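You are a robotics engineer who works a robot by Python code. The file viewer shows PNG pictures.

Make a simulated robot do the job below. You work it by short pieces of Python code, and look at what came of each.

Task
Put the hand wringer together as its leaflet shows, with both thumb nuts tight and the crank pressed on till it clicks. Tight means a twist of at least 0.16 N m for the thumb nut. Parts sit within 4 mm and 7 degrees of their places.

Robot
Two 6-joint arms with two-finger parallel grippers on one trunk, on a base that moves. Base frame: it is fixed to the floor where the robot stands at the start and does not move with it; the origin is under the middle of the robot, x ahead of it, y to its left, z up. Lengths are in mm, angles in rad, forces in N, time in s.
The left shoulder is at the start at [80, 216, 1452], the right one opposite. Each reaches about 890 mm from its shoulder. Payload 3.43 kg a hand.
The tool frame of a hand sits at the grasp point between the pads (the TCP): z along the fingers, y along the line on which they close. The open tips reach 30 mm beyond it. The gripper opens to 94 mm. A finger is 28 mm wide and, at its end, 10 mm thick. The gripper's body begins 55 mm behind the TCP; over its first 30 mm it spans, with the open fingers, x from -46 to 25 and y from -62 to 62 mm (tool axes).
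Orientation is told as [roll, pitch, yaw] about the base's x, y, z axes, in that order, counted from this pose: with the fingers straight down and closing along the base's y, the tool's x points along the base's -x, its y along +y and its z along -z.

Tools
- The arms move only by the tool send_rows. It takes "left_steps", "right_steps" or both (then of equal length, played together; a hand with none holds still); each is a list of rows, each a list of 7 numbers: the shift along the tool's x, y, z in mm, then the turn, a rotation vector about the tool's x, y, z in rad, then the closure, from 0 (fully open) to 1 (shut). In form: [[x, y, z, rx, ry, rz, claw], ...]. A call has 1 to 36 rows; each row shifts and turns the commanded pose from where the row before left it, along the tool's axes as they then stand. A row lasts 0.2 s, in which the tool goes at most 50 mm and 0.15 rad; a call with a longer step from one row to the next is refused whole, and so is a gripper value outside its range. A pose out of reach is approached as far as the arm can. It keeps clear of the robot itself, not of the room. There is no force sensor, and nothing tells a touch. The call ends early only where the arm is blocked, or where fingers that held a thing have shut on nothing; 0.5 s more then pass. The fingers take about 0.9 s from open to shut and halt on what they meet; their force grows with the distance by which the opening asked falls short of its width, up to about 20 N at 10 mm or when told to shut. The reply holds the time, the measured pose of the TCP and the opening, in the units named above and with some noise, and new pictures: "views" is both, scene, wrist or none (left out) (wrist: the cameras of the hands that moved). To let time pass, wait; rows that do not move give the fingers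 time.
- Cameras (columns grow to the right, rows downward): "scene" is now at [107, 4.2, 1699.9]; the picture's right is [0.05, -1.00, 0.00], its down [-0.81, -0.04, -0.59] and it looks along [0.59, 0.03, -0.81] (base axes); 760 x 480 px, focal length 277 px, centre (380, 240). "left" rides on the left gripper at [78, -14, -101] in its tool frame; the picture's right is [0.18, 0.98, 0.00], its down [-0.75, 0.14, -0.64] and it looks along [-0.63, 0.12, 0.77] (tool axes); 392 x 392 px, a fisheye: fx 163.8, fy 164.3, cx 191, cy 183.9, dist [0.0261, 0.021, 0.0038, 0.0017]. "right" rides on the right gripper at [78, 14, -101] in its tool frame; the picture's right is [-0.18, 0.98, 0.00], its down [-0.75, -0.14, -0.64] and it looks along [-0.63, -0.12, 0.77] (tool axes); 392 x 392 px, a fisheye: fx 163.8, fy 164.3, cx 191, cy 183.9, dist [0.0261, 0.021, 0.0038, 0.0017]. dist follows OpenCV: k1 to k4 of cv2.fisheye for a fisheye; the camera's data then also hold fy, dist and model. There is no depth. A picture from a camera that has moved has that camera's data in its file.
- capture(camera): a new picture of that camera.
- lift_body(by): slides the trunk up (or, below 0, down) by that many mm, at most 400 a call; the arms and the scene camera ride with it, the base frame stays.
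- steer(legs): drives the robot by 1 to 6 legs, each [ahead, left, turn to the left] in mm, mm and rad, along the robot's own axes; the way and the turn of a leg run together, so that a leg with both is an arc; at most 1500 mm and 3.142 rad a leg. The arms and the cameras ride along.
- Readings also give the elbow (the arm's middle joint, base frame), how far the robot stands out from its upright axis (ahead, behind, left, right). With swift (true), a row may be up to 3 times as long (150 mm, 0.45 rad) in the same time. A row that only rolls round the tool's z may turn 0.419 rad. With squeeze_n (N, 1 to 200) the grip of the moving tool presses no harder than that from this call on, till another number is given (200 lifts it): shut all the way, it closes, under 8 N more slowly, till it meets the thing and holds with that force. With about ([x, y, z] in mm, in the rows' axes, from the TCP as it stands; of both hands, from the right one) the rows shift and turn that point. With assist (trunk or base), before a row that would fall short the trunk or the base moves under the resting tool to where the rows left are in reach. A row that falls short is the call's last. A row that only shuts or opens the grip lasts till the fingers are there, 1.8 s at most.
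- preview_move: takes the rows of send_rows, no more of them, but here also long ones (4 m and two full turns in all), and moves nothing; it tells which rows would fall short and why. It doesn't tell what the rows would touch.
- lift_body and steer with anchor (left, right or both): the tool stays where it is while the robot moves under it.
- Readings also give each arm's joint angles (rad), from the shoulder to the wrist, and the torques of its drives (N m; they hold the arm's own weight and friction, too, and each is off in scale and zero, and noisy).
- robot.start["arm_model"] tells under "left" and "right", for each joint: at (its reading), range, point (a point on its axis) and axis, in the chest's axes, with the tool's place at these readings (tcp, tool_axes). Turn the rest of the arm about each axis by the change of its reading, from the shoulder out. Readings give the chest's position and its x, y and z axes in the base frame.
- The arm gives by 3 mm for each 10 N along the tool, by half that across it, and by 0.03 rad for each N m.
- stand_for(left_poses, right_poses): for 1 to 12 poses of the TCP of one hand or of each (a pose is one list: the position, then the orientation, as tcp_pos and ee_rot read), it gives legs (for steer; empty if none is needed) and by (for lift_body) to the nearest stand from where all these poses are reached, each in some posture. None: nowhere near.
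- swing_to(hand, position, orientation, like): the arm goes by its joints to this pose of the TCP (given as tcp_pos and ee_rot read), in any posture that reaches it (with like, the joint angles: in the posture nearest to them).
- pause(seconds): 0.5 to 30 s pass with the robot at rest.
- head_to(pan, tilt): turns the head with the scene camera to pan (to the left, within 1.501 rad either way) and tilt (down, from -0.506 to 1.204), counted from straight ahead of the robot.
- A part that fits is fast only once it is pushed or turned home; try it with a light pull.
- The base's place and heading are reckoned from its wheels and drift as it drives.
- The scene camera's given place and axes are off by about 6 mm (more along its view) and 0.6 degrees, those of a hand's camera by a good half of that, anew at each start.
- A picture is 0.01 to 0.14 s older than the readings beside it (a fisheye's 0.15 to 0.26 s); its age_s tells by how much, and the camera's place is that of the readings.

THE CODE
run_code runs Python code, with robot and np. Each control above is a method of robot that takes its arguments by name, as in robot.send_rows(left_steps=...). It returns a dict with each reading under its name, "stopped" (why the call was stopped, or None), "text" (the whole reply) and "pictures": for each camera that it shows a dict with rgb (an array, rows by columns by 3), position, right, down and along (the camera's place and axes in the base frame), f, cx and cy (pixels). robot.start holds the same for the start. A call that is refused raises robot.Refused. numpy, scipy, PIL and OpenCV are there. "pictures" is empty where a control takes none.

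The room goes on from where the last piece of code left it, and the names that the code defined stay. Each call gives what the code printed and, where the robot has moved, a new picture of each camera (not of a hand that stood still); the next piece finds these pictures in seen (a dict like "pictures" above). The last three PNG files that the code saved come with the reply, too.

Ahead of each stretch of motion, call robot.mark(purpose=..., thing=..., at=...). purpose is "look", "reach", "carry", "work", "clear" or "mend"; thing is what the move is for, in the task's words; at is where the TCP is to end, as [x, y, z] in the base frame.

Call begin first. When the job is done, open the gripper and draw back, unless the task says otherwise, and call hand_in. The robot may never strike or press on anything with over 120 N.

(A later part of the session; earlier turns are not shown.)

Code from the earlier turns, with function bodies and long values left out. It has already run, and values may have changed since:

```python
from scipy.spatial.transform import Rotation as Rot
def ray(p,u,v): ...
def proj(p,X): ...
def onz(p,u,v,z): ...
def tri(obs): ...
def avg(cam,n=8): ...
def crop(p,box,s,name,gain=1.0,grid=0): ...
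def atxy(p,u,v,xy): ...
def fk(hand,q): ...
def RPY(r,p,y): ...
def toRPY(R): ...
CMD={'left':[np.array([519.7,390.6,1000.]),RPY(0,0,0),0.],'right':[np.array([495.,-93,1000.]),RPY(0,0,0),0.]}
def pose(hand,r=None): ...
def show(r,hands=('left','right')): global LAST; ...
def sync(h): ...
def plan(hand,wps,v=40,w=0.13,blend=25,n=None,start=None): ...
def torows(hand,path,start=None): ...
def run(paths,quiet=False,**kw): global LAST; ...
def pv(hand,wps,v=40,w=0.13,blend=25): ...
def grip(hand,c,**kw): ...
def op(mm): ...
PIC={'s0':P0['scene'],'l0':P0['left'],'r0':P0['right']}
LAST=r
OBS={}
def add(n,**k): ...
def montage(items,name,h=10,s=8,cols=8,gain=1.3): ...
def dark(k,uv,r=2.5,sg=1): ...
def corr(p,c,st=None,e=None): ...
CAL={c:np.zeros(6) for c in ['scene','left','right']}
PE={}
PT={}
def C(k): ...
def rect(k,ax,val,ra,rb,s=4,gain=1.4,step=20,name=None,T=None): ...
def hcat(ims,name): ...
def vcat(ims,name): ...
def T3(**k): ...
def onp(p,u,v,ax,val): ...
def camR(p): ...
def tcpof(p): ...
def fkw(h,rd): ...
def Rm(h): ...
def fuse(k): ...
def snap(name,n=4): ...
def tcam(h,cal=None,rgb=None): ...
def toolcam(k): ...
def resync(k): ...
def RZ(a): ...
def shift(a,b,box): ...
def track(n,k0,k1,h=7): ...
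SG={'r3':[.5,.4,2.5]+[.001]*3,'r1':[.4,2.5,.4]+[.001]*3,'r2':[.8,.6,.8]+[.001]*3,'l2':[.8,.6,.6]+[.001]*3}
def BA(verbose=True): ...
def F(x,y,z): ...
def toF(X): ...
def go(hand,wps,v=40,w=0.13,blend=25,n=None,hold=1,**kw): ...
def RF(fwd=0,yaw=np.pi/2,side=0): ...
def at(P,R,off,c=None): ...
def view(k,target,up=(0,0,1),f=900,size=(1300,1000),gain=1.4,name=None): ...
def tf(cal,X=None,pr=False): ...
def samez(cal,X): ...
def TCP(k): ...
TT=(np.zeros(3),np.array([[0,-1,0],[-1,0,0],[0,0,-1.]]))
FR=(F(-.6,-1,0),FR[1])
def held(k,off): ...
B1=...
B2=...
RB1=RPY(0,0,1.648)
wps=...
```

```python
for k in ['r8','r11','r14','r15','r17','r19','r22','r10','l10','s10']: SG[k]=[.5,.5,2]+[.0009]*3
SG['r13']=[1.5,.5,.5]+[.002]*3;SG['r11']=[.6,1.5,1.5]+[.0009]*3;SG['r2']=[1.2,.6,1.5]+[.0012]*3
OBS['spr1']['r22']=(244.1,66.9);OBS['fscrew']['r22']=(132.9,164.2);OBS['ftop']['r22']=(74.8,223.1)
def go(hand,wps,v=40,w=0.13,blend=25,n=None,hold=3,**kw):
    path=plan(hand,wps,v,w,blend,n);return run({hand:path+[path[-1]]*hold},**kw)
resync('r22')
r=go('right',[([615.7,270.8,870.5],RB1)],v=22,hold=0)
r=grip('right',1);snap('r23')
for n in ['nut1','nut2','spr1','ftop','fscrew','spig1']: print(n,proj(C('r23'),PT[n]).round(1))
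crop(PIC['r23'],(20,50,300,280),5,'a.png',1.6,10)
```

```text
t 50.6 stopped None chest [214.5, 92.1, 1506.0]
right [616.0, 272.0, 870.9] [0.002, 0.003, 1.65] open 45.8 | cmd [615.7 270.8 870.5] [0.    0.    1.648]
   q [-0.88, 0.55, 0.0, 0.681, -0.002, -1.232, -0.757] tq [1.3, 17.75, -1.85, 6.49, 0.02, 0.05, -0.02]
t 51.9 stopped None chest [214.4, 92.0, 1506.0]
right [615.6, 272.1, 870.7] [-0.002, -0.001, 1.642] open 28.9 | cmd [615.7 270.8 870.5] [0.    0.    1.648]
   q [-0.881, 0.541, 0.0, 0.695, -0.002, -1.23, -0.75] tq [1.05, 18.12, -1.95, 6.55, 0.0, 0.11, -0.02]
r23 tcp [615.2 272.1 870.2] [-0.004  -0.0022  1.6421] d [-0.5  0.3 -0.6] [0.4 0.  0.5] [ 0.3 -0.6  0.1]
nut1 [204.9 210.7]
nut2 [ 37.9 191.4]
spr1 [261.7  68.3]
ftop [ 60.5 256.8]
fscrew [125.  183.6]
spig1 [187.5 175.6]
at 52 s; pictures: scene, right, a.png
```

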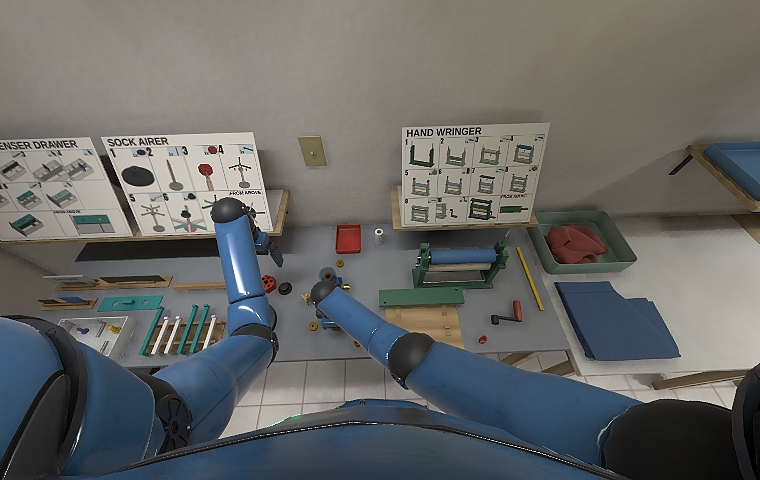

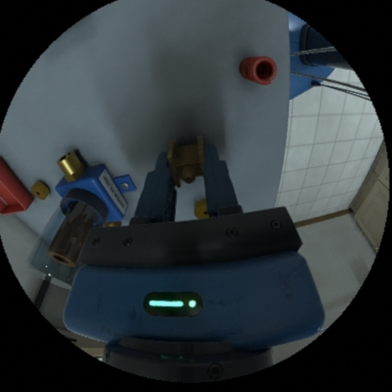

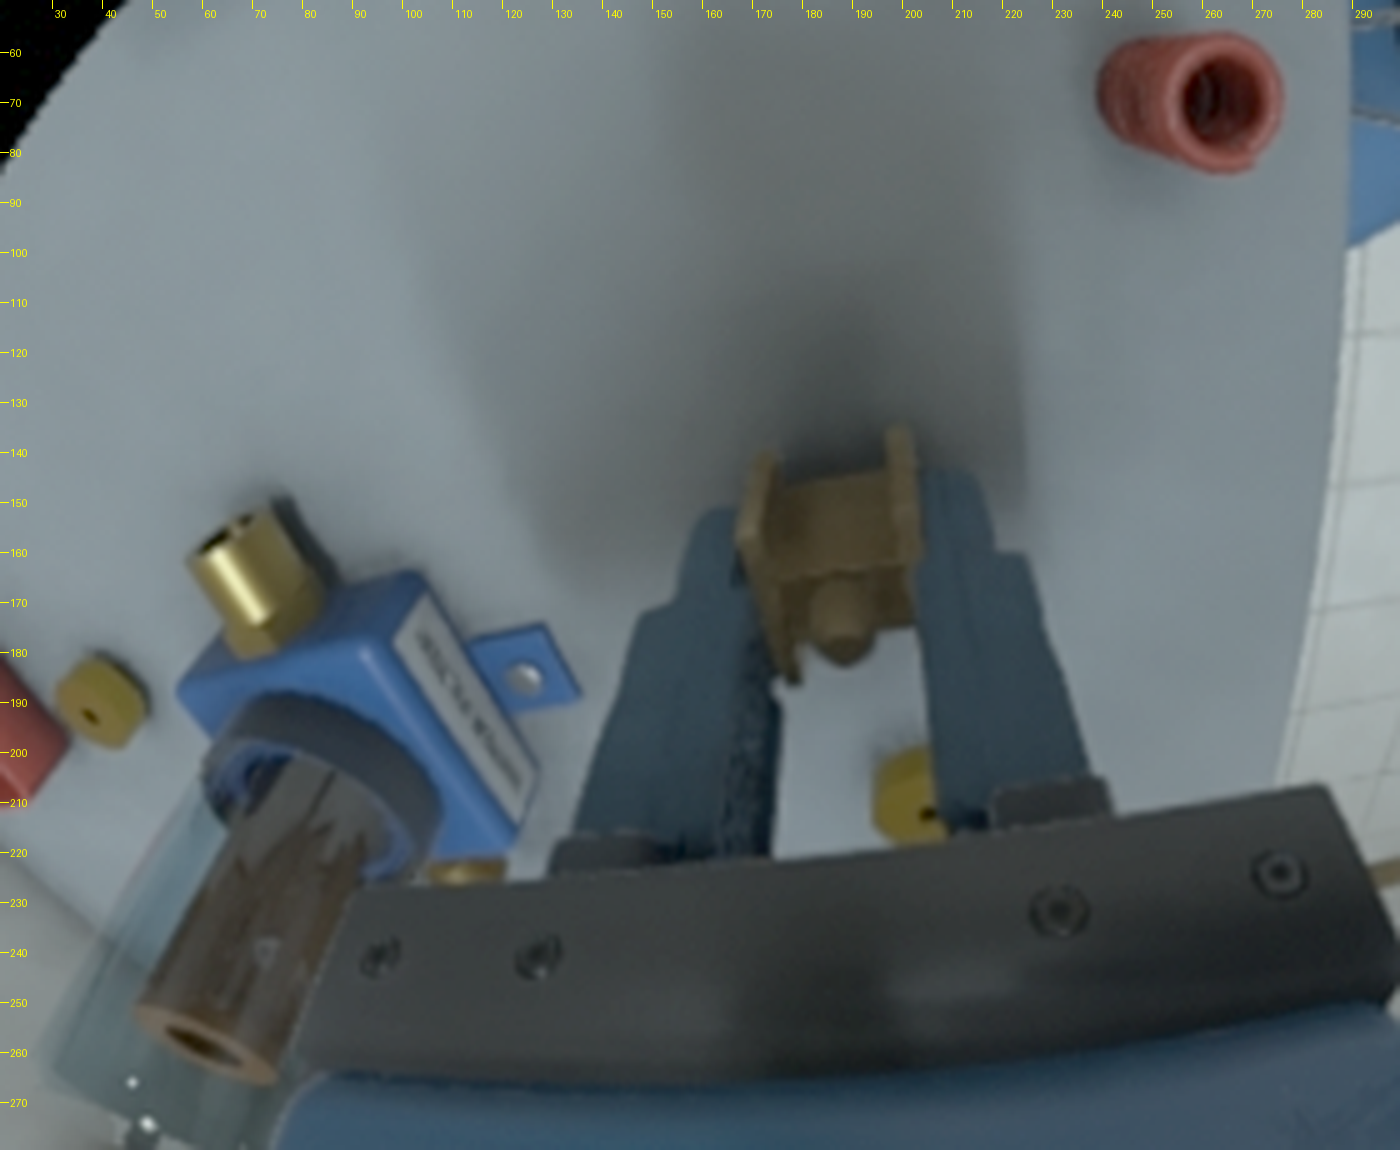

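```python
add('nut1',r23=(205.1,212.3));add('nut2',r23=(37.6,192.8));add('spr1',r23=(264.2,69.8));add('ftop',r23=(60.3,258.2));add('fscrew',r23=(124.5,185))
BA();tf(CAL,pr=True);print({k:v.round(4) for k,v in PE.items() if abs(v[:3]).max()>.5})
def pd(k,u,v,xy):
    o,d=ray(C(k),u,v);n=np.array([-d[1],d[0]])/np.hypot(*d[:2]);return round((np.array(xy)-o[:2])@n,1),atxy(C(k),u,v,xy)
for a in [('r3',300,171),('r3',320,199),('r23',40,235),('r23',28,258),('r23',55,282)]: print(pd(*a,PT['ftop'][:2]))
B2=[T3(r2=(289.3,102.7),l7=(112,89.4),r3=(355.8,77.2)),T3(r2=(299.5,117.2),l7=(126,105.8),r3=(361,104)),T3(r2=(299.8,92.3),l7=(124,77.6)),T3(r2=(309.8,106.8),l7=(138.3,95.3)),T3(r2=(303.2,106.6),l7=(121.8,93.2))]
P=np.array([b[0] for b in B2]);d=P[1]-P[0]+P[3]-P[2];print(P[:4].mean(0),np.arctan2(d[1],d[0]))
hcat([rect('l7','z',841,(675,755),(340,420),step=5,s=8),rect(toolcam('r23'),'z',-(TCP('r23')[0][2]-PT['b1c'][2]),(-30,30),(-40,30),T=TT,step=5,s=10,gain=1.8)],'a.png')
print(TCP('r23')[0])
```

```text
scene [ 0.9  3.  -3.7] [-0.0148 -0.007   0.0114] sd [2.2 2.  1.3] [0.0021 0.0022 0.0011]
left [1.  1.9 1.9] [0.0001 0.0042 0.0073] sd [0.2 0.8 0.9] [0.0015 0.0014 0.0011]
right [ 1.8 -1.7  1.6] [-0.0047  0.0059 -0.0007] sd [0.2 0.7 0.9] [0.0013 0.001  0.0009]
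{0: array([4.4138, 0.6156, 0.0019])} cost 154.1 dof 278
nut1 [604.3 351.8 836.6] F [-159.6  500.5  836.6] [0.4 0.3 1.2] {}
nut2 [851.1 295.5 836.6] F [ 80.5 420.6 836.6] [0.6 0.4 1.2] {}
fscrew [697.7 305.6 825.9] F [-71.2 445.5 825.9] [0.4 0.3 1.2] {'l0': 1.2}
ftop [745.4 309.9 924.1] F [-23.3 445.2 924.1] [0.4 0.3 1.1] {}
barL [685.4 113.1 869.9] F [-102.   255.1  869.9] [0.3 0.4 1.2] {}
barR [ 745.9 -131.4  869.7] F [-65.5   5.9 869.7] [0.3 0.4 1.2] {}
cart [966.5 150.3 892.6] F [181.3 264.9 892.6] [0.9 0.6 1.4] {}
spr1 [556.1 196.1 853.5] F [-222.7  350.2  853.5] [0.4 0.3 1.2] {}
studL [ 781.3   -8.4 1090.2] F [ -18.3  124.8 1090.2] [0.6 0.7 1.2] {}
hub [747.7 551.7 850.5] F [  2.4 685.6 850.5] [0.7 0.7 1.6] {'r2': 0.7}
scrFL [761.4   0.  830.3] F [-37.4 135.2 830.3] [0.4 0.6 1.2] {}
baseBL [842.4  13.5 829.3] F [ 44.5 140.7 829.3] [1.  1.  1.6] {}
scrFR [ 786.1 -267.2  830.4] F [ -38.6 -133.1  830.4] [0.4 0.5 1.3] {}
RinF [ 793.7 -247.4  830.5] F [ -29.2 -114.2  830.5] [0.6 0.6 1.4] {}
LoutF [770.8  -1.3 830.6] F [-28.1 132.9 830.6] [0.6 0.9 1.3] {}
LoutB [827.9   6.6 830.7] F [ 29.5 135.3 830.7] [2.9 4.1 2.9] {}
spr2 [ 588.6 -207.7  853.5] F [-229.4  -54.8  853.5] [0.5 0.5 1.2] {}
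seamLo [770.1   0.5 927.7] F [-28.6 134.8 927.7] [0.6 0.7 1.3] {}
RtopOF [ 794.7 -266.1 1022.9] F [ -30.  -132.9 1022.9] [0.6 0.7 1.7] {}
studR [ 841.3 -252.2 1090.2] F [  17.8 -123.6 1090.2] [0.7 0.6 1.3] {'s1': 0.8}
spig1 [615.8 271.1 867.7] F [-156.   419.1  867.7] [0.4 0.4 1.3] {}
b1c [627.2 289.4 855.3] F [-142.9  436.2  855.3] [0.4 0.4 1.4] {}
b1d [601.9 287.3 854.7] F [-168.3  436.5  854.7] [0.4 0.4 1.4] {}
scrA [ 24.28  39.31 -65.33] 0.2
scrB [ 24.25  21.59 -65.34] 0.2
tipA [13.29  1.22 29.01] 0.3
tipB [-13.49   1.32  28.73] 0.7
{'l2': array([ 0.9411,  0.1935, -0.2795,  0.0003, -0.0002,  0.0001]), 'r1': array([-0.0348, -1.9415, -0.0165, -0.0001, -0.    , -0.    ]), 'r2': array([ 1.3455,  0.3942, -0.9468, -0.    , -0.0001, -0.0001]), 'r3': array([-0.4995,  0.1   ,  2.1414,  0.0007,  0.0005,  0.    ]), 'r10': array([-0.6825, -0.2696,  1.0215, -0.0002,  0.0003,  0.0003]), 'r11': array([ 0.5811, -2.2889,  3.0244, -0.0002, -0.0003, -0.    ]), 'r13': array([-0.8044,  0.0644, -0.0903,  0.0005, -0.0003,  0.0001]), 'r19': array([-0.1679, -0.1656,  1.1858, -0.0002,  0.0002,  0.    ]), 'r22': array([-0.2256,  1.08  ,  3.3596,  0.0007,  0.    , -0.0002]), 'r23': array([-0.0005, -0.5558, -0.1986, -0.0003,  0.    ,  0.0001])}
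(np.float64(29.0), array([766., 289., 907.]))
(np.float64(27.0), array([765., 291., 936.]))
(np.float64(28.0), array([760., 286., 914.]))
(np.float64(27.2), array([760., 287., 939.]))
(np.float64(-4.1), array([743., 313., 947.]))
[700.6   386.975 856.325] 0.7573098189326732
[615.18447352 271.50769241 869.94584139]
at 52 s; pictures: a.png
```

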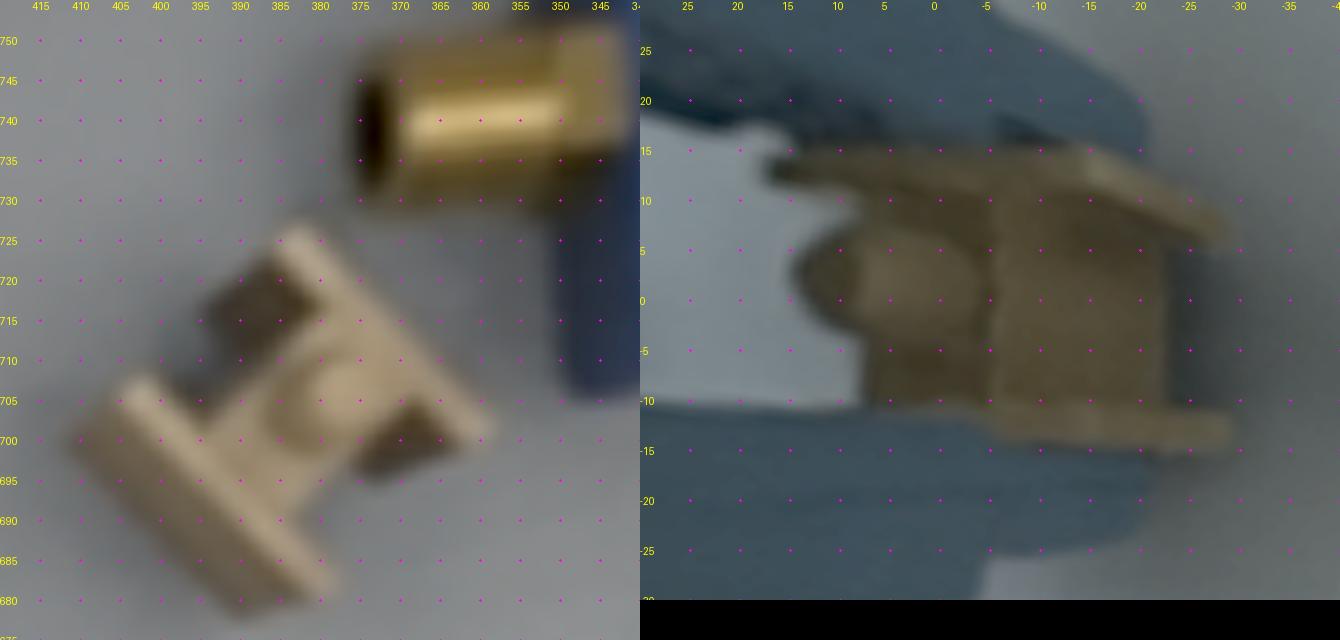

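```python
FR=(F(.3,.8,0),FR[1]);YU=125.0
resync('r23');resync('l22')
OB=[-.7,-.3,48]
wr=[([615,268,915],),([660,60,1030],RF(0,1.0)),(F(-70,-YU,1083),RF(0.05,0.1)),at(F(0,-YU,1033),RF(0,0),OB)]
pr=plan('right',wr,blend=15)
RB2=RPY(0,0,.757);G2=np.array([700.6,387,0])-6*np.array([np.cos(.757),np.sin(.757),0])
pl=plan('left',[(G2+[0,8,995],RB2,op(38)),(G2+[0,0,950],),(G2+[0,0,900],)],v=30,blend=15)
pl=[tuple(CMD['left'])]*(len(pr)-len(pl))+pl
print(len(pr),len(pl));t=robot.preview_move(right_steps=torows('right',pr),left_steps=torows('left',pl))['text'];print(t)
assert t.startswith('every')
robot.mark(purpose='carry',thing='bearing block',at=[float(x) for x in F(0,-YU,1039)])
r=run({'right':pr+pr[-1:]*3,'left':pl});snap('r24');snap('l24');snap('s24');held('r24',OB)
crop(PIC['r24'],(110,70,270,230),7,'a.png',1.6,10)
hcat([rect('l24','z',855.5,(670,750),(340,420),step=5,s=8),rect('l24','z',841,(670,750),(340,420),step=5,s=8)],'b.png')
hcat([rect('r24','z',1023,(-60,40),(-165,-85),T=FR,step=5,s=8),rect('r24','z',1033,(-60,40),(-165,-85),T=FR,step=5,s=8)],'c.png')
```

```text
19 19
every row is in reach
t 56.4 stopped None chest [214.2, 92.2, 1505.8]
right [825.2, -254.0, 1079.4] [-0.004, -0.004, 0.102] open 28.9 | cmd [ 823.3 -254.3 1081. ] [0.    0.    0.097]
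   q [0.25, 0.586, 0.0, 1.288, -0.003, -1.871, -0.342] tq [1.3, 18.91, -1.79, 7.4, 0.07, 0.09, -0.07]
left [695.1, 382.9, 901.0] [0.004, 0.001, 0.76] open 38.4 | cmd [696.2 382.9 900. ] [0.    0.    0.757]
   q [0.171, 0.162, 0.0, 1.375, -0.002, -1.539, 0.578] tq [-0.84, 8.82, -1.16, 5.82, -0.01, -0.09, -0.17]
r24 tcp [ 825.8 -252.7 1079.4] [-0.0037 -0.0029  0.1011] d [0.3 1.3 0.2] [-0.6 -1.3 -0. ] [ 0.6 -0.1 -0.4]
l24 tcp [695.5 382.4 901.5] [0.003  0.0007 0.7594] d [ 0.3 -0.9  0.4] [-0.4  0.5 -0.5] [0.3 0.8 0.2]
held [   2.8 -123.9 1031.4] rpy [-0.0037 -0.0029  0.0041]
at 56 s; pictures: scene, right, left, a.png, b.png, c.png
```

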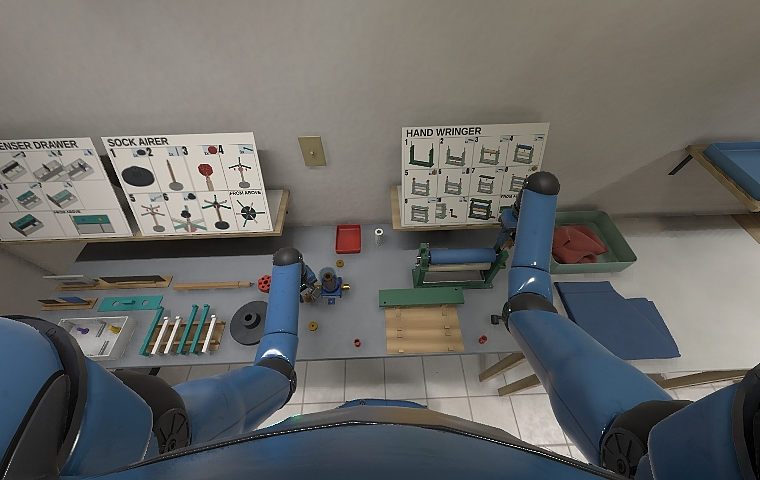

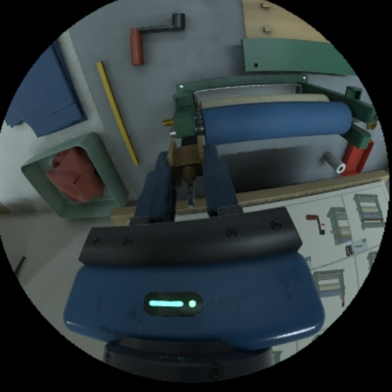

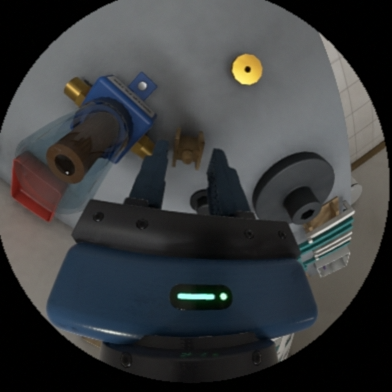

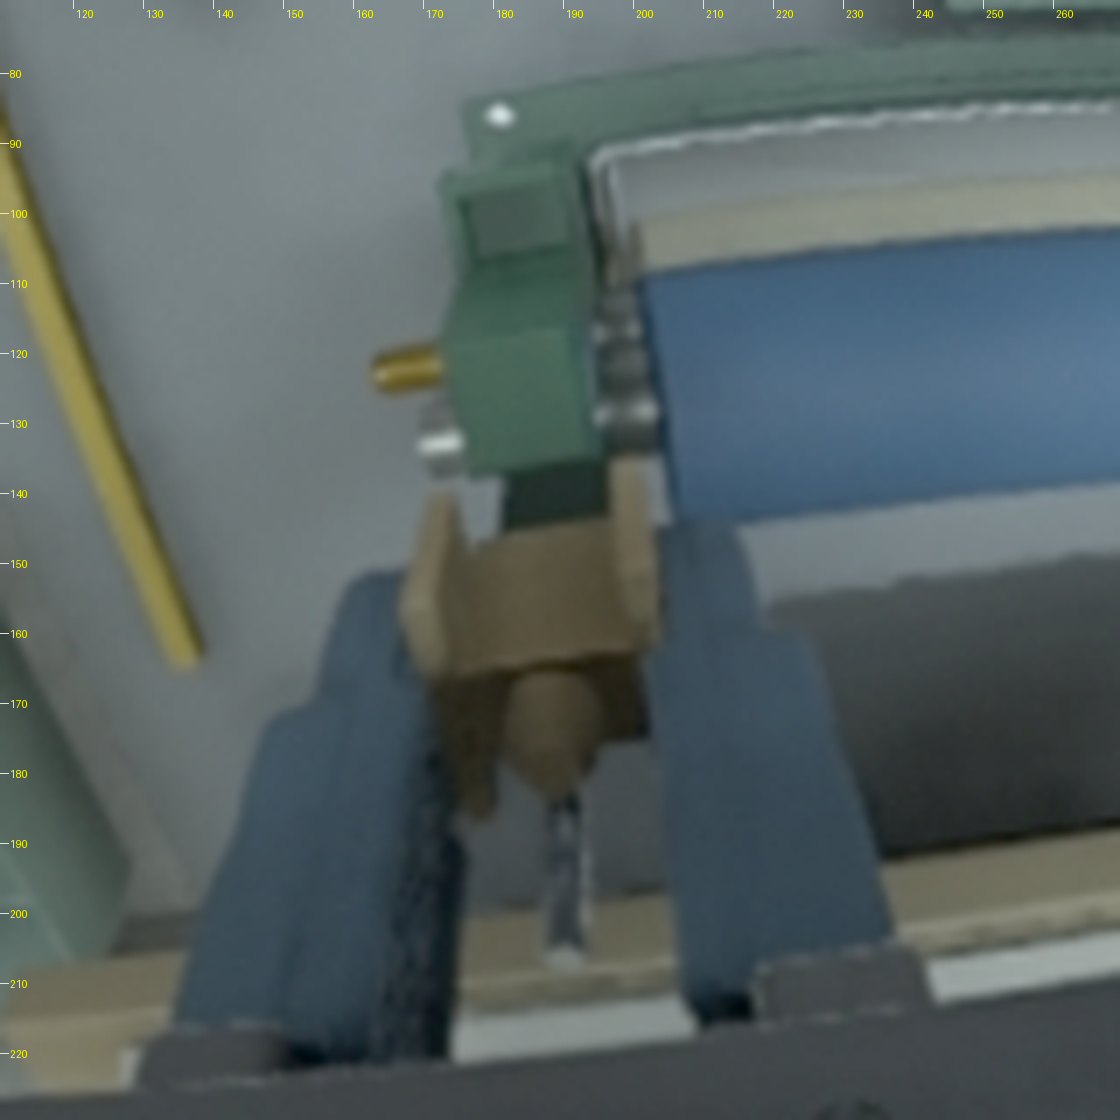

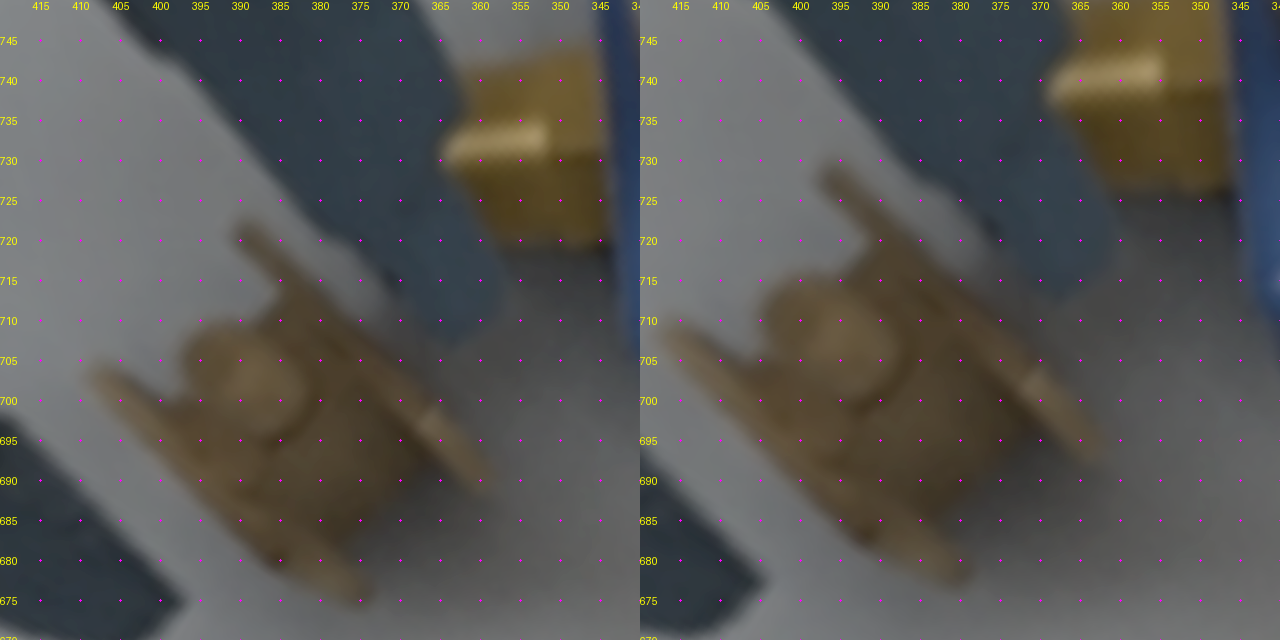

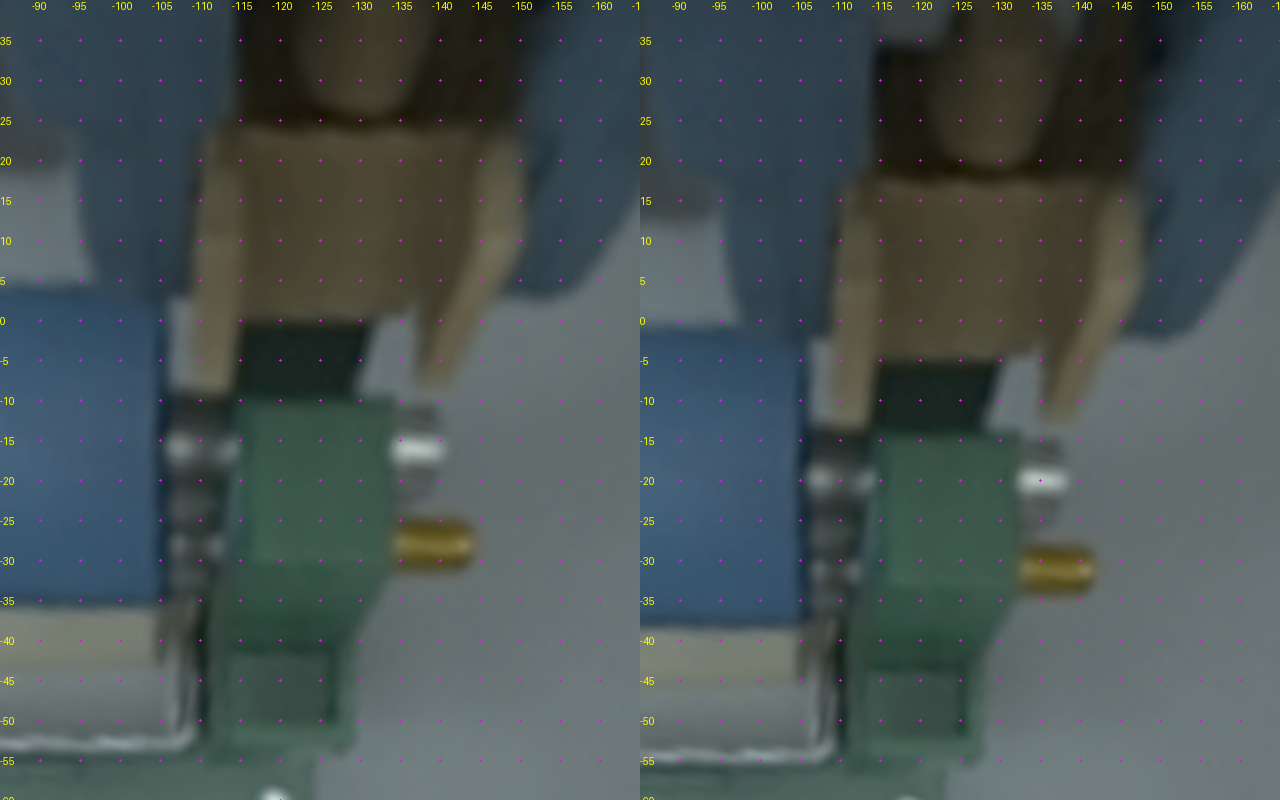

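```python
resync('r24')
r=go('right',[at(F(0,-124.4,1027),RF(0,0),OB),at(F(0,-124.4,992),RF(0,0),OB)],v=10,blend=2);snap('r25');held('r25',OB)
print(shift(PIC['r24']['rgb'],PIC['r25']['rgb'],(175,155,200,175)))
crop(PIC['r25'],(110,70,270,230),7,'a.png',1.6,10)
```

```text
t 58.3 stopped None chest [214.5, 91.9, 1505.8]
right [823.9, -254.2, 1040.0] [-0.001, 0.004, 0.091] open 28.9 | cmd [ 823.2 -253.7 1040. ] [0.    0.    0.097]
   q [0.253, 0.567, 0.0, 1.201, -0.002, -1.772, -0.335] tq [-0.12, 16.95, -1.87, 6.29, 0.47, -0.18, -0.01]
r25 tcp [ 824.4 -253.7 1040.5] [-0.0005  0.0037  0.0917] d [0.8 0.6 0.3] [-0.5 -0.5 -0.5] [-0.5 -0.3  0.5]
held [   1.  -124.6  992.5] rpy [-0.0005  0.0037 -0.0053]
[-1.75 -4.69]
at 58 s; pictures: scene, right, a.png
```

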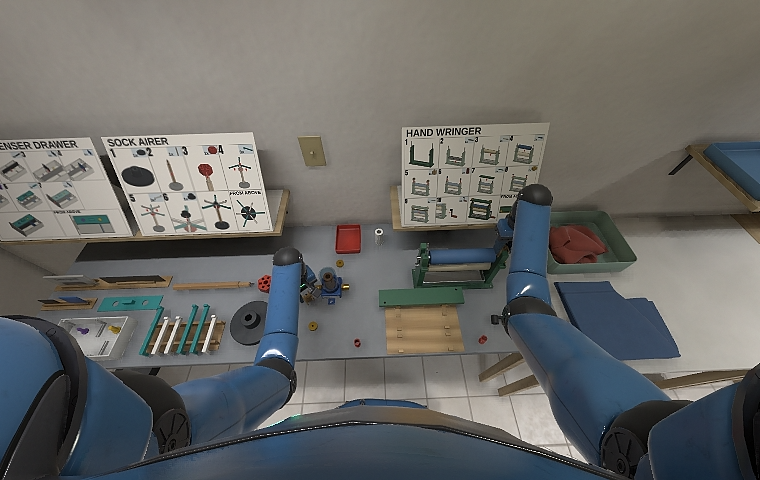

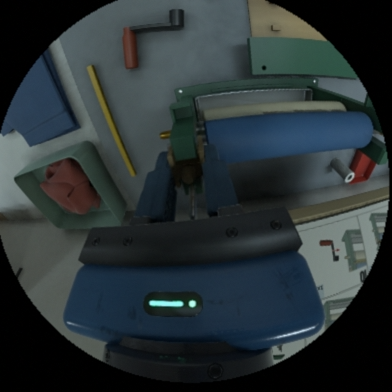

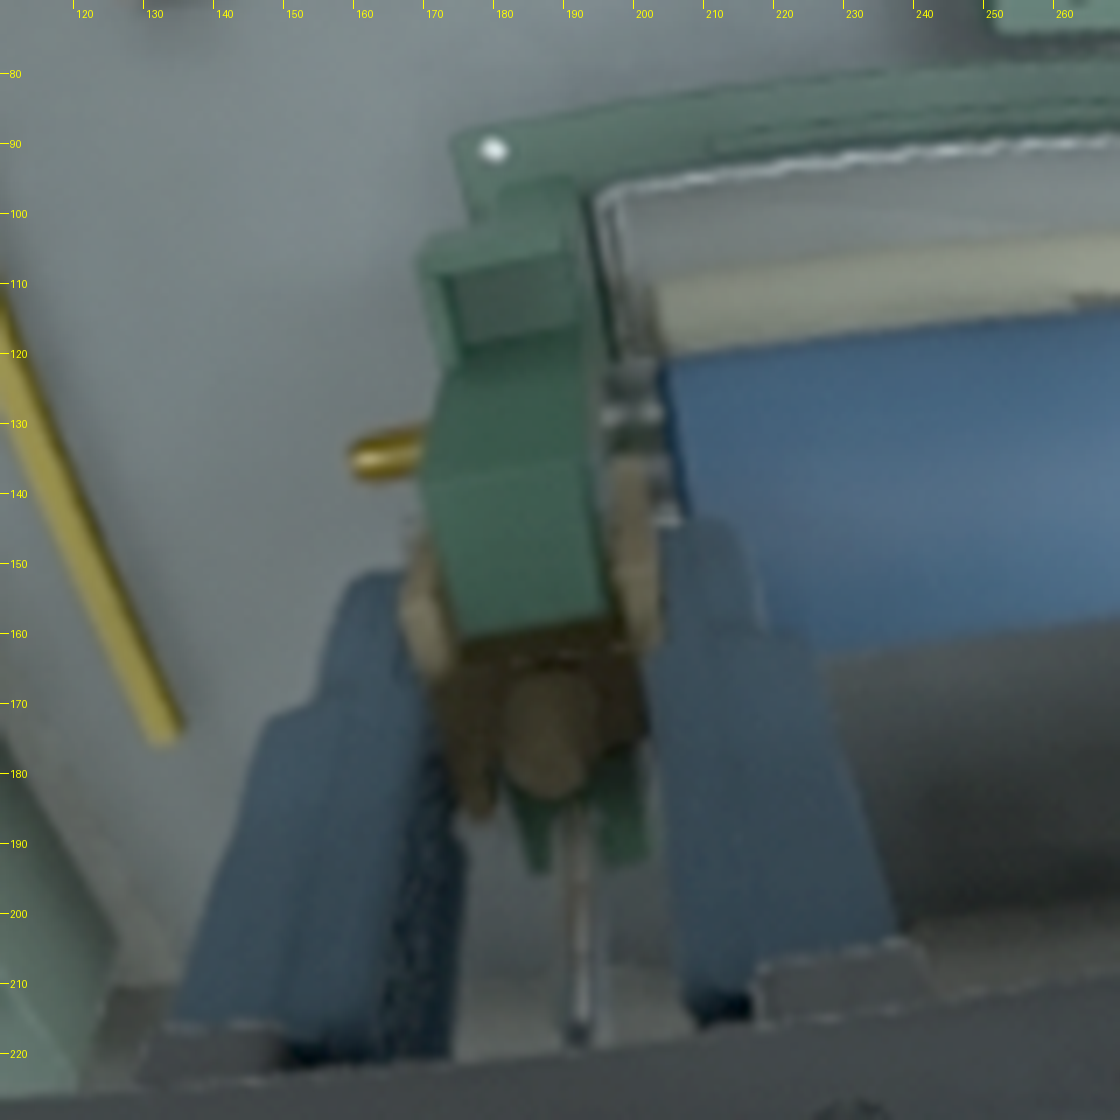

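```python
resync('r25');resync('l24')
G2=np.array([700.5,387.3,0])-6.5*np.array([np.cos(.76),np.sin(.76),0])
robot.mark(purpose='reach',thing='bearing block',at=[float(G2[0]),float(G2[1]),870.5])
pl=plan('left',[(G2+[0,0,870.5],RPY(0,0,.76))],v=14)
r=run({'left':pl,'right':[(CMD['right'][0],CMD['right'][1],op(38))]*len(pl)})
assert abs(r['left_tcp_pos'][2]-870.5)<3
r=grip('left',1);snap('l26');snap('r26');print(r['right_opening'])
for k in ['r24','r25']:
    for n,rr,sg in [('barR',3.5,1),('scrFR',3,-1),('scrFL',3,-1),('cart',3,1)]: OBS[n][k]=dark(k,proj(C(k),PT[n]),rr,sg)
add('studR',r24=(190.2,206.3));add('RtopOF',r24=(172.6,118),r25=(169.6,139))
for n in ['nut1','ftop']: OBS[n]['l24']=dark('l24',proj(C('l24'),PT[n]),{'ftop':12}.get(n,5))
OBS['nut1']['l26']=dark('l26',proj(C('l26'),PT['nut1']),6)
montage([(n,k,uv) for n in OBS for k,uv in OBS[n].items() if k in('r24','r25','l24','l26')],'b.png',gain=1.7)
hcat([rect(toolcam('l26'),'z',-(TCP('l26')[0][2]-855),(-30,30),(-40,30),T=TT,step=5,s=10,gain=1.8),crop(PIC['r26'],(140,110,240,210),6,None,1.6,10)],'a.png')
```

```text
t 59.6 stopped None chest [214.7, 92.3, 1505.8]
left [696.1, 383.0, 869.5] [-0.002, -0.003, 0.76] open 38.4 | cmd [695.8 382.8 870.5] [0.   0.   0.76]
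   q [0.171, 0.183, 0.0, 1.246, 0.0, -1.426, 0.578] tq [-0.88, 9.95, -0.69, 5.38, 0.07, -0.01, -0.07]
right [822.4, -253.4, 1040.7] [-0.001, 0.005, 0.091] open 37.1 | cmd [ 824.4 -253.7 1040.5] [-0.     0.004  0.092]
   q [0.253, 0.564, 0.0, 1.206, -0.002, -1.773, -0.335] tq [1.19, 19.42, -1.87, 6.89, 0.01, 0.12, -0.04]
t 60.1 stopped None chest [213.8, 92.3, 1506.4]
left [697.4, 383.1, 869.0] [-0.002, -0.003, 0.76] open 28.8 | cmd [695.8 382.8 870.5] [0.   0.   0.76]
   q [0.171, 0.183, 0.0, 1.243, 0.0, -1.424, 0.578] tq [-0.76, 9.83, -0.75, 5.4, 0.07, -0.03, -0.13]
l26 tcp [696.9 382.5 870.1] [-0.0018 -0.0024  0.7596] d [-0.  -0.8  1.4] [ 0.5  0.6 -1.1] [-0.8  0.5 -0.6]
r26 tcp [ 822.4 -253.2 1040.5] [-0.0008  0.0047  0.0918] d [-0.3  0.4 -0.8] [ 0.2 -0.2  0.2] [ 0.2 -0.3  1.1]
37.1
at 60 s; pictures: scene, right, left, b.png, a.png
```

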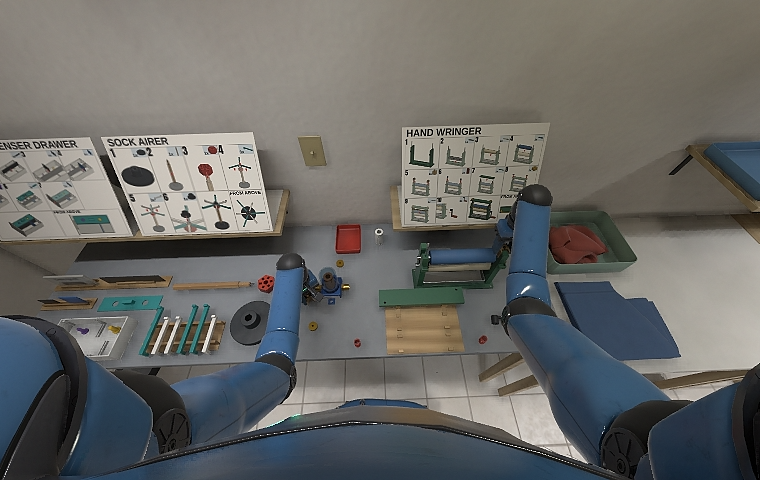

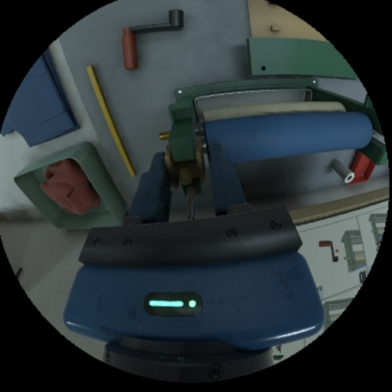

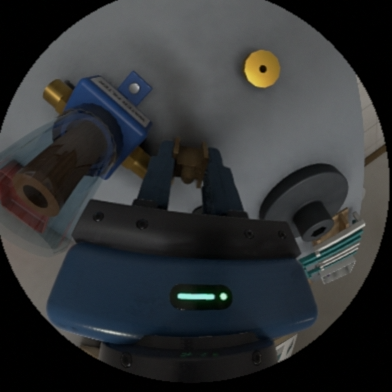

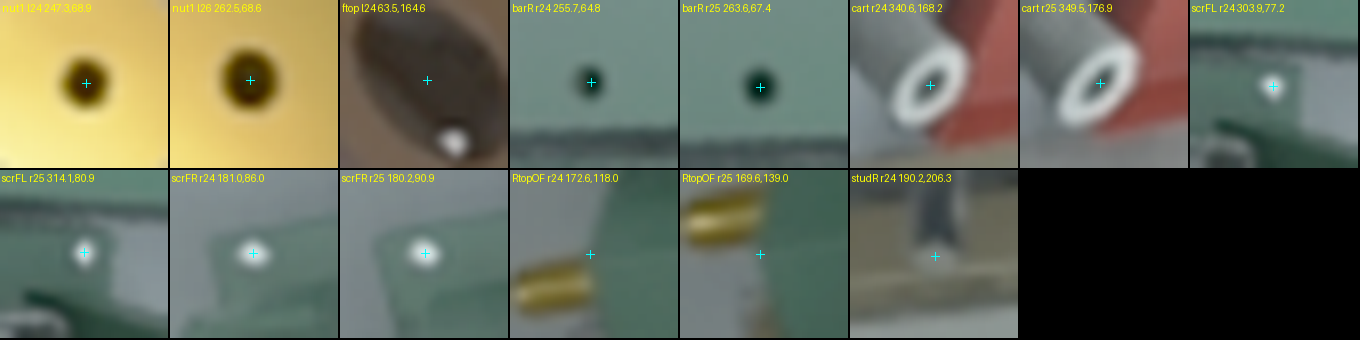

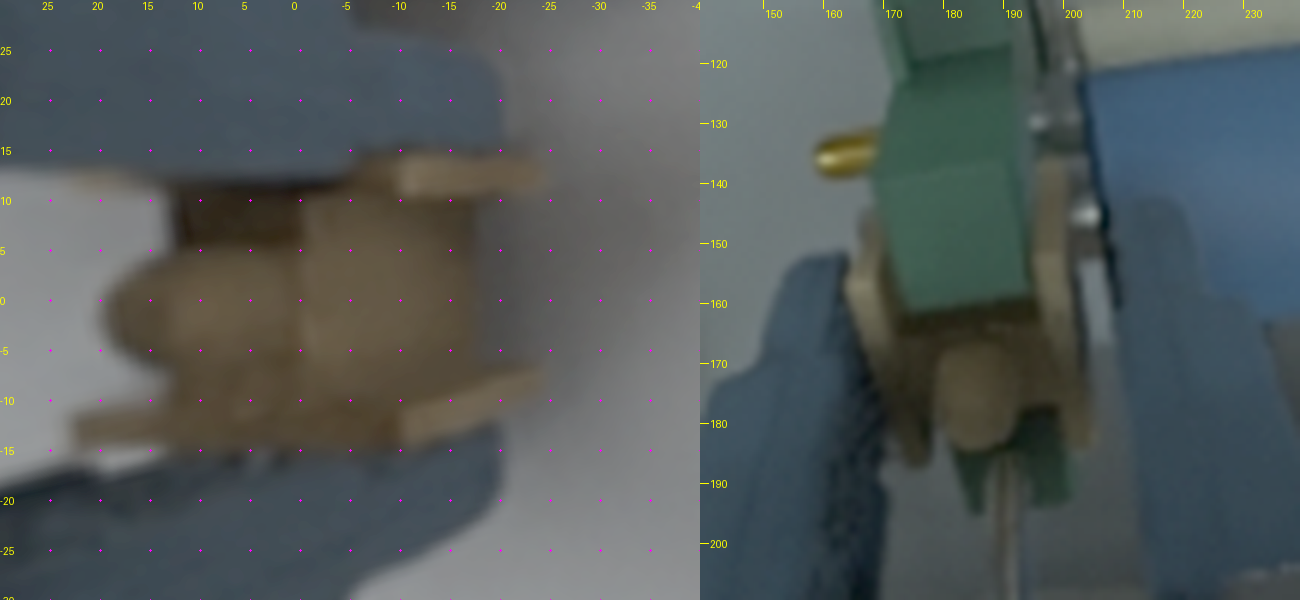

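```python
OBS['ftop']['l24']=(64.5,164.8)
BA(['studL','studR','spr1','spr2','RtopOF','seamLo','scrFL','scrFR'])
resync('r26');resync('l26');OL=[-6.2,0,48]
wl=[([695,384,950],),([700,380,1015],),at(F(19,230,1040),RF(0,0.1),OL),at(F(18,YU,1038),RF(0,0),OL)]
pl=plan('left',wl,blend=15);pl+=plan('left',[at(F(0,YU,1033),RF(0,0),OL)],v=14,start=pl[-1]);pl+=pl[-1:]*3
S2=PT['spr2']*[1,1,0]
wr=[(F(-2,-YU,1082),),(F(-90,-115,1070),),(S2+[20,-3,960],RF(0,0),op(36)),(S2+[0,0,930],),(S2+[0,0,897],)]
pr=plan('right',wr,blend=12,v=32)
print(len(pr),len(pl));N=len(pl);t=robot.preview_move(right_steps=torows('right',pr+pr[-1:]*(N-len(pr))),left_steps=torows('left',pl))['text'];print(t)
assert t.startswith('every')
robot.mark(purpose='carry',thing='bearing block',at=[float(x) for x in F(-6,YU,1040)])
r=run({'right':pr,'left':pl});snap('r27');snap('l27');snap('s27');held('l27',OL)
crop(PIC['l27'],(110,70,270,230),7,'a.png',1.6,10)
rect('r27','z',853.5,(560,620),(-240,-180),step=5,s=8,name='b.png')
hcat([rect('l27','z',1023,(-60,40),(85,165),T=FR,step=5,s=8),rect('l27','z',1033,(-60,40),(85,165),T=FR,step=5,s=8)],'c.png')
```

```text
scene [ 1.   1.8 -4.5] [-0.0159 -0.0071  0.0106] sd [2.2 2.  1.2] [0.002  0.0022 0.001 ]
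left [1.  1.8 1.7] [-0.0002  0.0035  0.0073] sd [0.2 0.7 0.9] [0.0014 0.0013 0.001 ]
right [ 1.8 -1.9  1.4] [-0.0059  0.006  -0.0008] sd [0.2 0.7 0.8] [0.0011 0.0009 0.0007]
{0: array([4.3936, 0.5605, 0.0019])} cost 204.5 dof 306
fscrew [697.5 305.5 826.2] F [-71.7 444.6 826.2] [0.3 0.3 1.2] {'l0': 1.2, 'r3': 0.7}
spr1 [555.9 196.  853.7] F [-223.2  349.4  853.7] [0.3 0.3 1.2] {}
studL [ 781.1   -8.4 1091.2] F [ -18.9  124.1 1091.2] [0.6 0.6 1.2] {}
scrFL [761.1  -0.2 830.6] F [-38.  134.1 830.6] [0.3 0.5 1.2] {}
scrFR [ 786.1 -267.2  830.6] F [ -39.  -134.   830.6] [0.3 0.3 1.2] {}
spr2 [ 588.8 -207.9  853.8] F [-229.6  -55.8  853.8] [0.5 0.5 1.2] {}
seamLo [770.1   0.2 928.2] F [-29.  133.7 928.2] [0.6 0.7 1.2] {}
RtopOF [ 794.9 -265.8 1024.3] F [ -30.1 -133.4 1024.3] [0.5 0.4 1.6] {'r24': 1.3}
studR [ 841.7 -252.3 1091.4] F [  17.8 -124.6 1091.4] [0.6 0.3 1.2] {'s1': 1.0, 'r24': 1.0}
14 22
every row is in reach
t 64.6 stopped None chest [213.9, 92.5, 1506.4]
right [590.0, -207.1, 896.0] [0.006, 0.002, 0.103] open 37.1 | cmd [ 588.8 -207.9  897. ] [0.    0.    0.097]
   q [0.298, -0.127, 0.0, 1.686, 0.005, -1.562, -0.389] tq [1.06, 7.05, -1.96, 7.1, 0.01, 0.12, -0.03]
left [794.1, -3.5, 1081.7] [0.002, 0.004, 0.094] open 28.7 | cmd [ 793.6   -6.3 1081. ] [0.    0.    0.097]
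   q [-0.569, 0.744, 0.0, 1.012, 0.0, -1.759, 0.653] tq [-0.47, 16.4, -0.76, 5.68, 0.09, -0.07, -0.15]
r27 tcp [ 590.8 -207.6  896.1] [0.0061 0.0017 0.1012] d [ 1.   0.  -0.1] [-0.8  0.5 -0.1] [-0.3 -1.   0.5]
l27 tcp [ 793.    -4.  1081.2] [0.0017 0.0034 0.0942] d [-0.8 -0.3 -0.9] [1.1 0.5 0.5] [-0.6 -0.4  0.7]
held [  -0.6  127.4 1033.2] rpy [ 0.0017  0.0034 -0.0028]
at 65 s; pictures: scene, right, left, a.png, b.png, c.png
```

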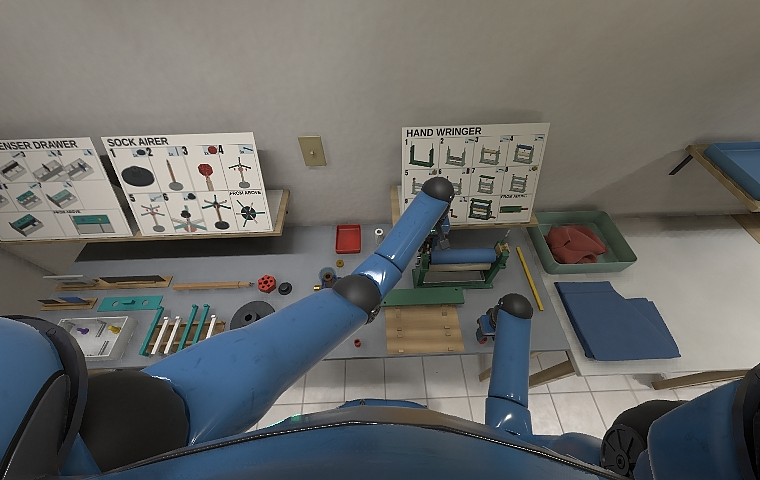

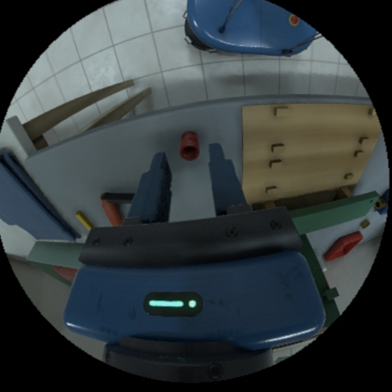

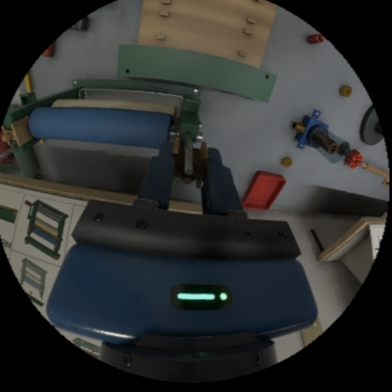

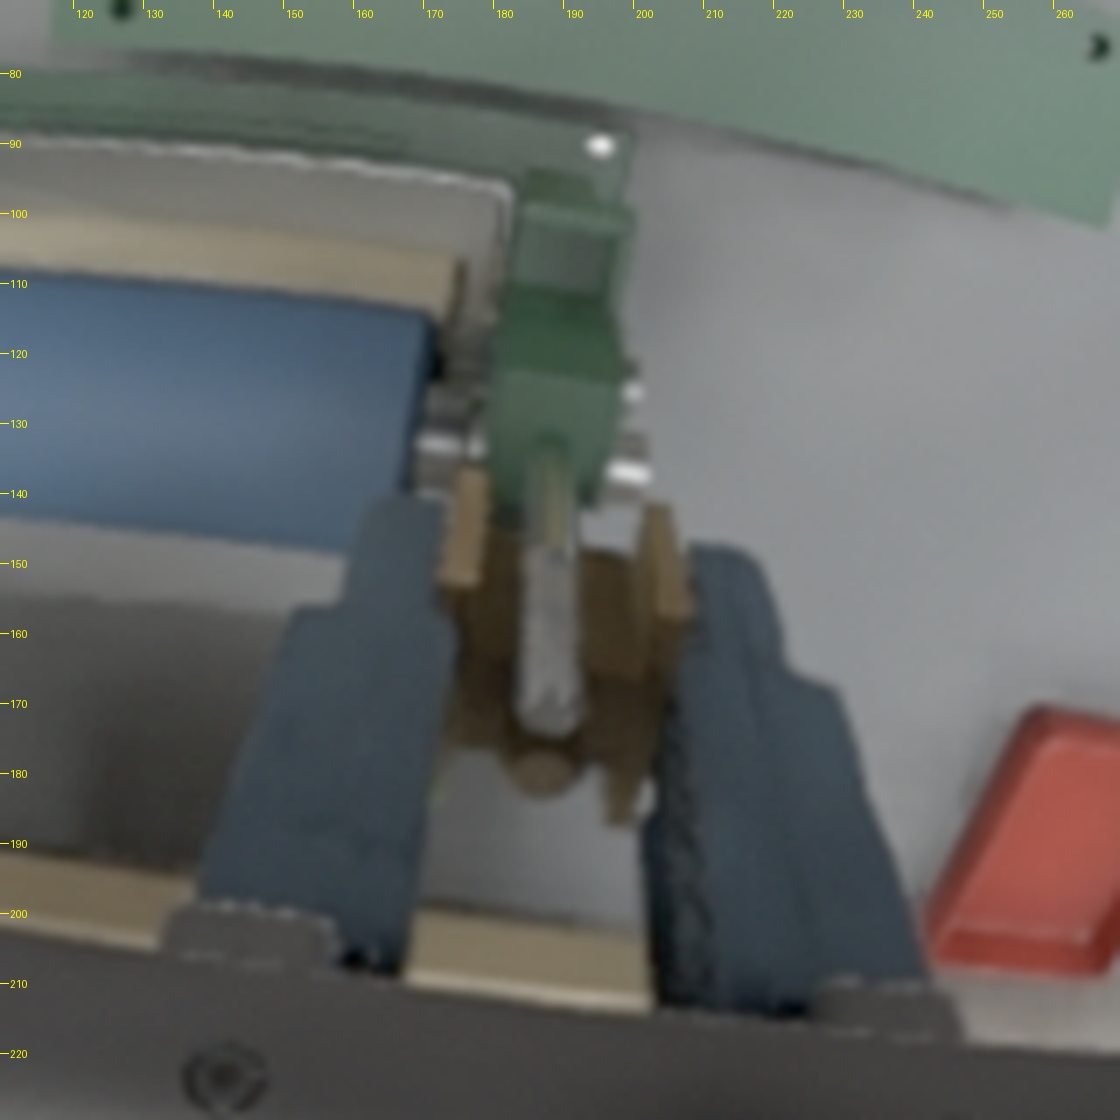

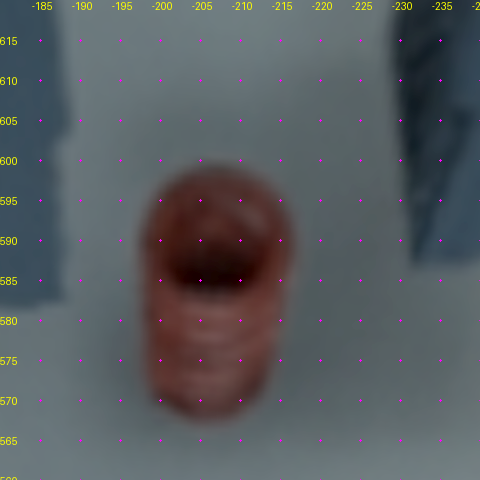

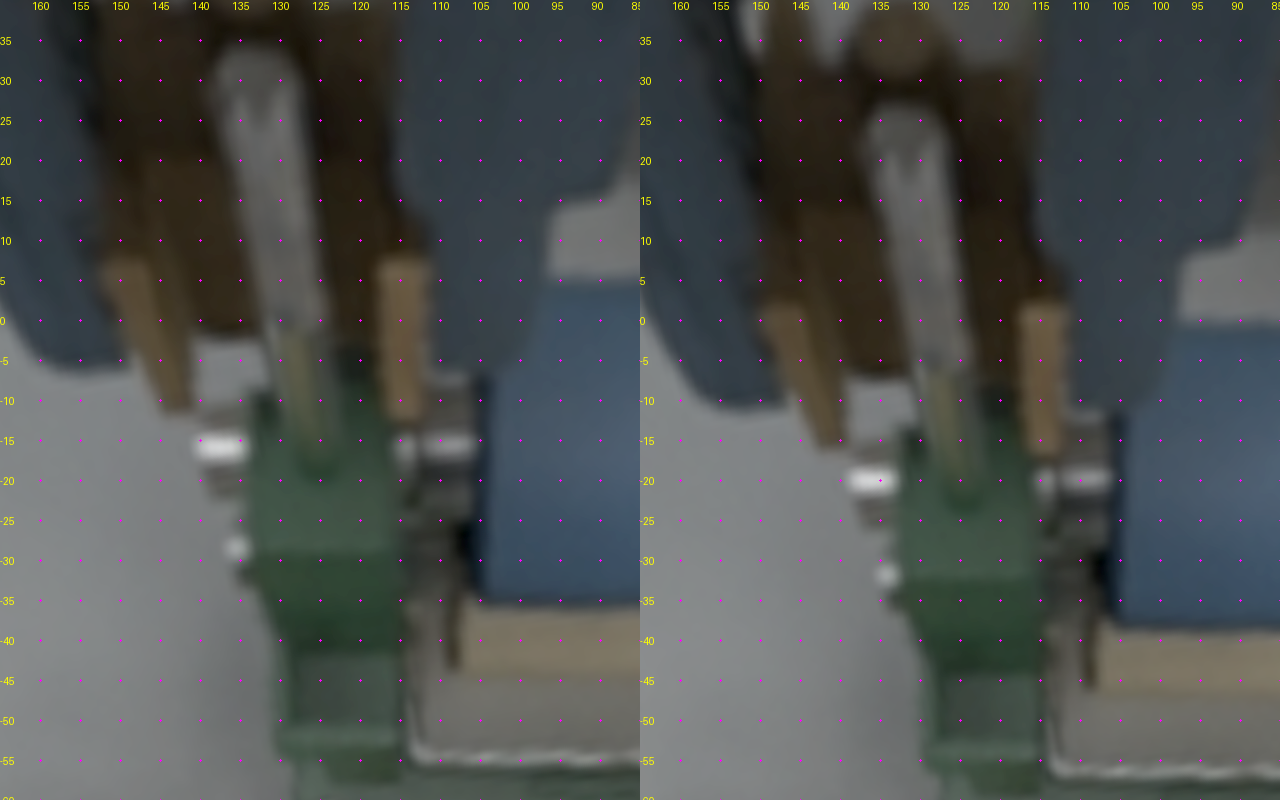

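```python
resync('l27');resync('r27')
def now(h,off=(0,0,0),r=None):
    r=r or LAST;t2,R2=pose(h,r);t3,R3=fkw(h,r);R=Rot.from_matrix(np.array([R2,R3])).mean().as_matrix();return toF(.65*t2+.35*t3+R@np.array(off,float)).round(1)
r=go('left',[at(F(0.2,124.4,1027),RF(0,0),OL)],v=5,hold=0);e=now('left',OL);print(e)
assert abs(e[1]-124.4)<1.4 and abs(e[0])<2
pl=plan('left',[at(F(0.2,124.4,992),RF(0,0),OL)],v=10)
pr=plan('right',[([589.5,-207.3,868.5],RF(0,0))],n=len(pl))
r=run({'right':pr,'left':pl+pl[-1:]*2});snap('l28');held('l28',OL)
crop(PIC['l28'],(110,70,270,230),6,'a.png',1.6,10)
```

```text
t 65.6 stopped None chest [213.7, 92.2, 1506.4]
left [794.9, -6.7, 1076.6] [-0.007, -0.006, 0.095] open 28.7 | cmd [ 793.9   -6.8 1075. ] [0.    0.    0.097]
   q [-0.571, 0.744, 0.0, 0.997, 0.002, -1.731, 0.656] tq [-0.85, 16.18, -0.85, 6.1, 0.15, 0.01, -0.08]
[   1.2  123.8 1028.9]
t 67.1 stopped None chest [214.6, 93.5, 1505.5]
right [589.1, -207.4, 869.3] [-0.002, -0.004, 0.093] open 37.1 | cmd [ 589.5 -207.3  868.5] [0.    0.    0.097]
   q [0.295, -0.124, 0.0, 1.599, 0.0, -1.47, -0.377] tq [1.01, 6.39, -1.79, 7.19, 0.0, 0.07, -0.05]
left [795.8, -6.7, 1042.5] [-0.005, -0.005, 0.097] open 28.7 | cmd [ 793.9   -6.8 1040. ] [0.    0.    0.097]
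   q [-0.571, 0.752, 0.0, 0.871, 0.0, -1.62, 0.658] tq [-2.93, 15.75, -0.92, 5.2, 0.77, -0.02, -0.09]
l28 tcp [ 795.2   -6.4 1041.8] [-0.0035 -0.0038  0.0971] d [-0.6  0.2 -0.2] [ 0.6 -0.3  0.7] [ 0.1  0.1 -0.9]
held [  1.8 124.5 993.8] rpy [-0.0035 -0.0038  0.0001]
at 67 s; pictures: scene, right, left, a.png
```

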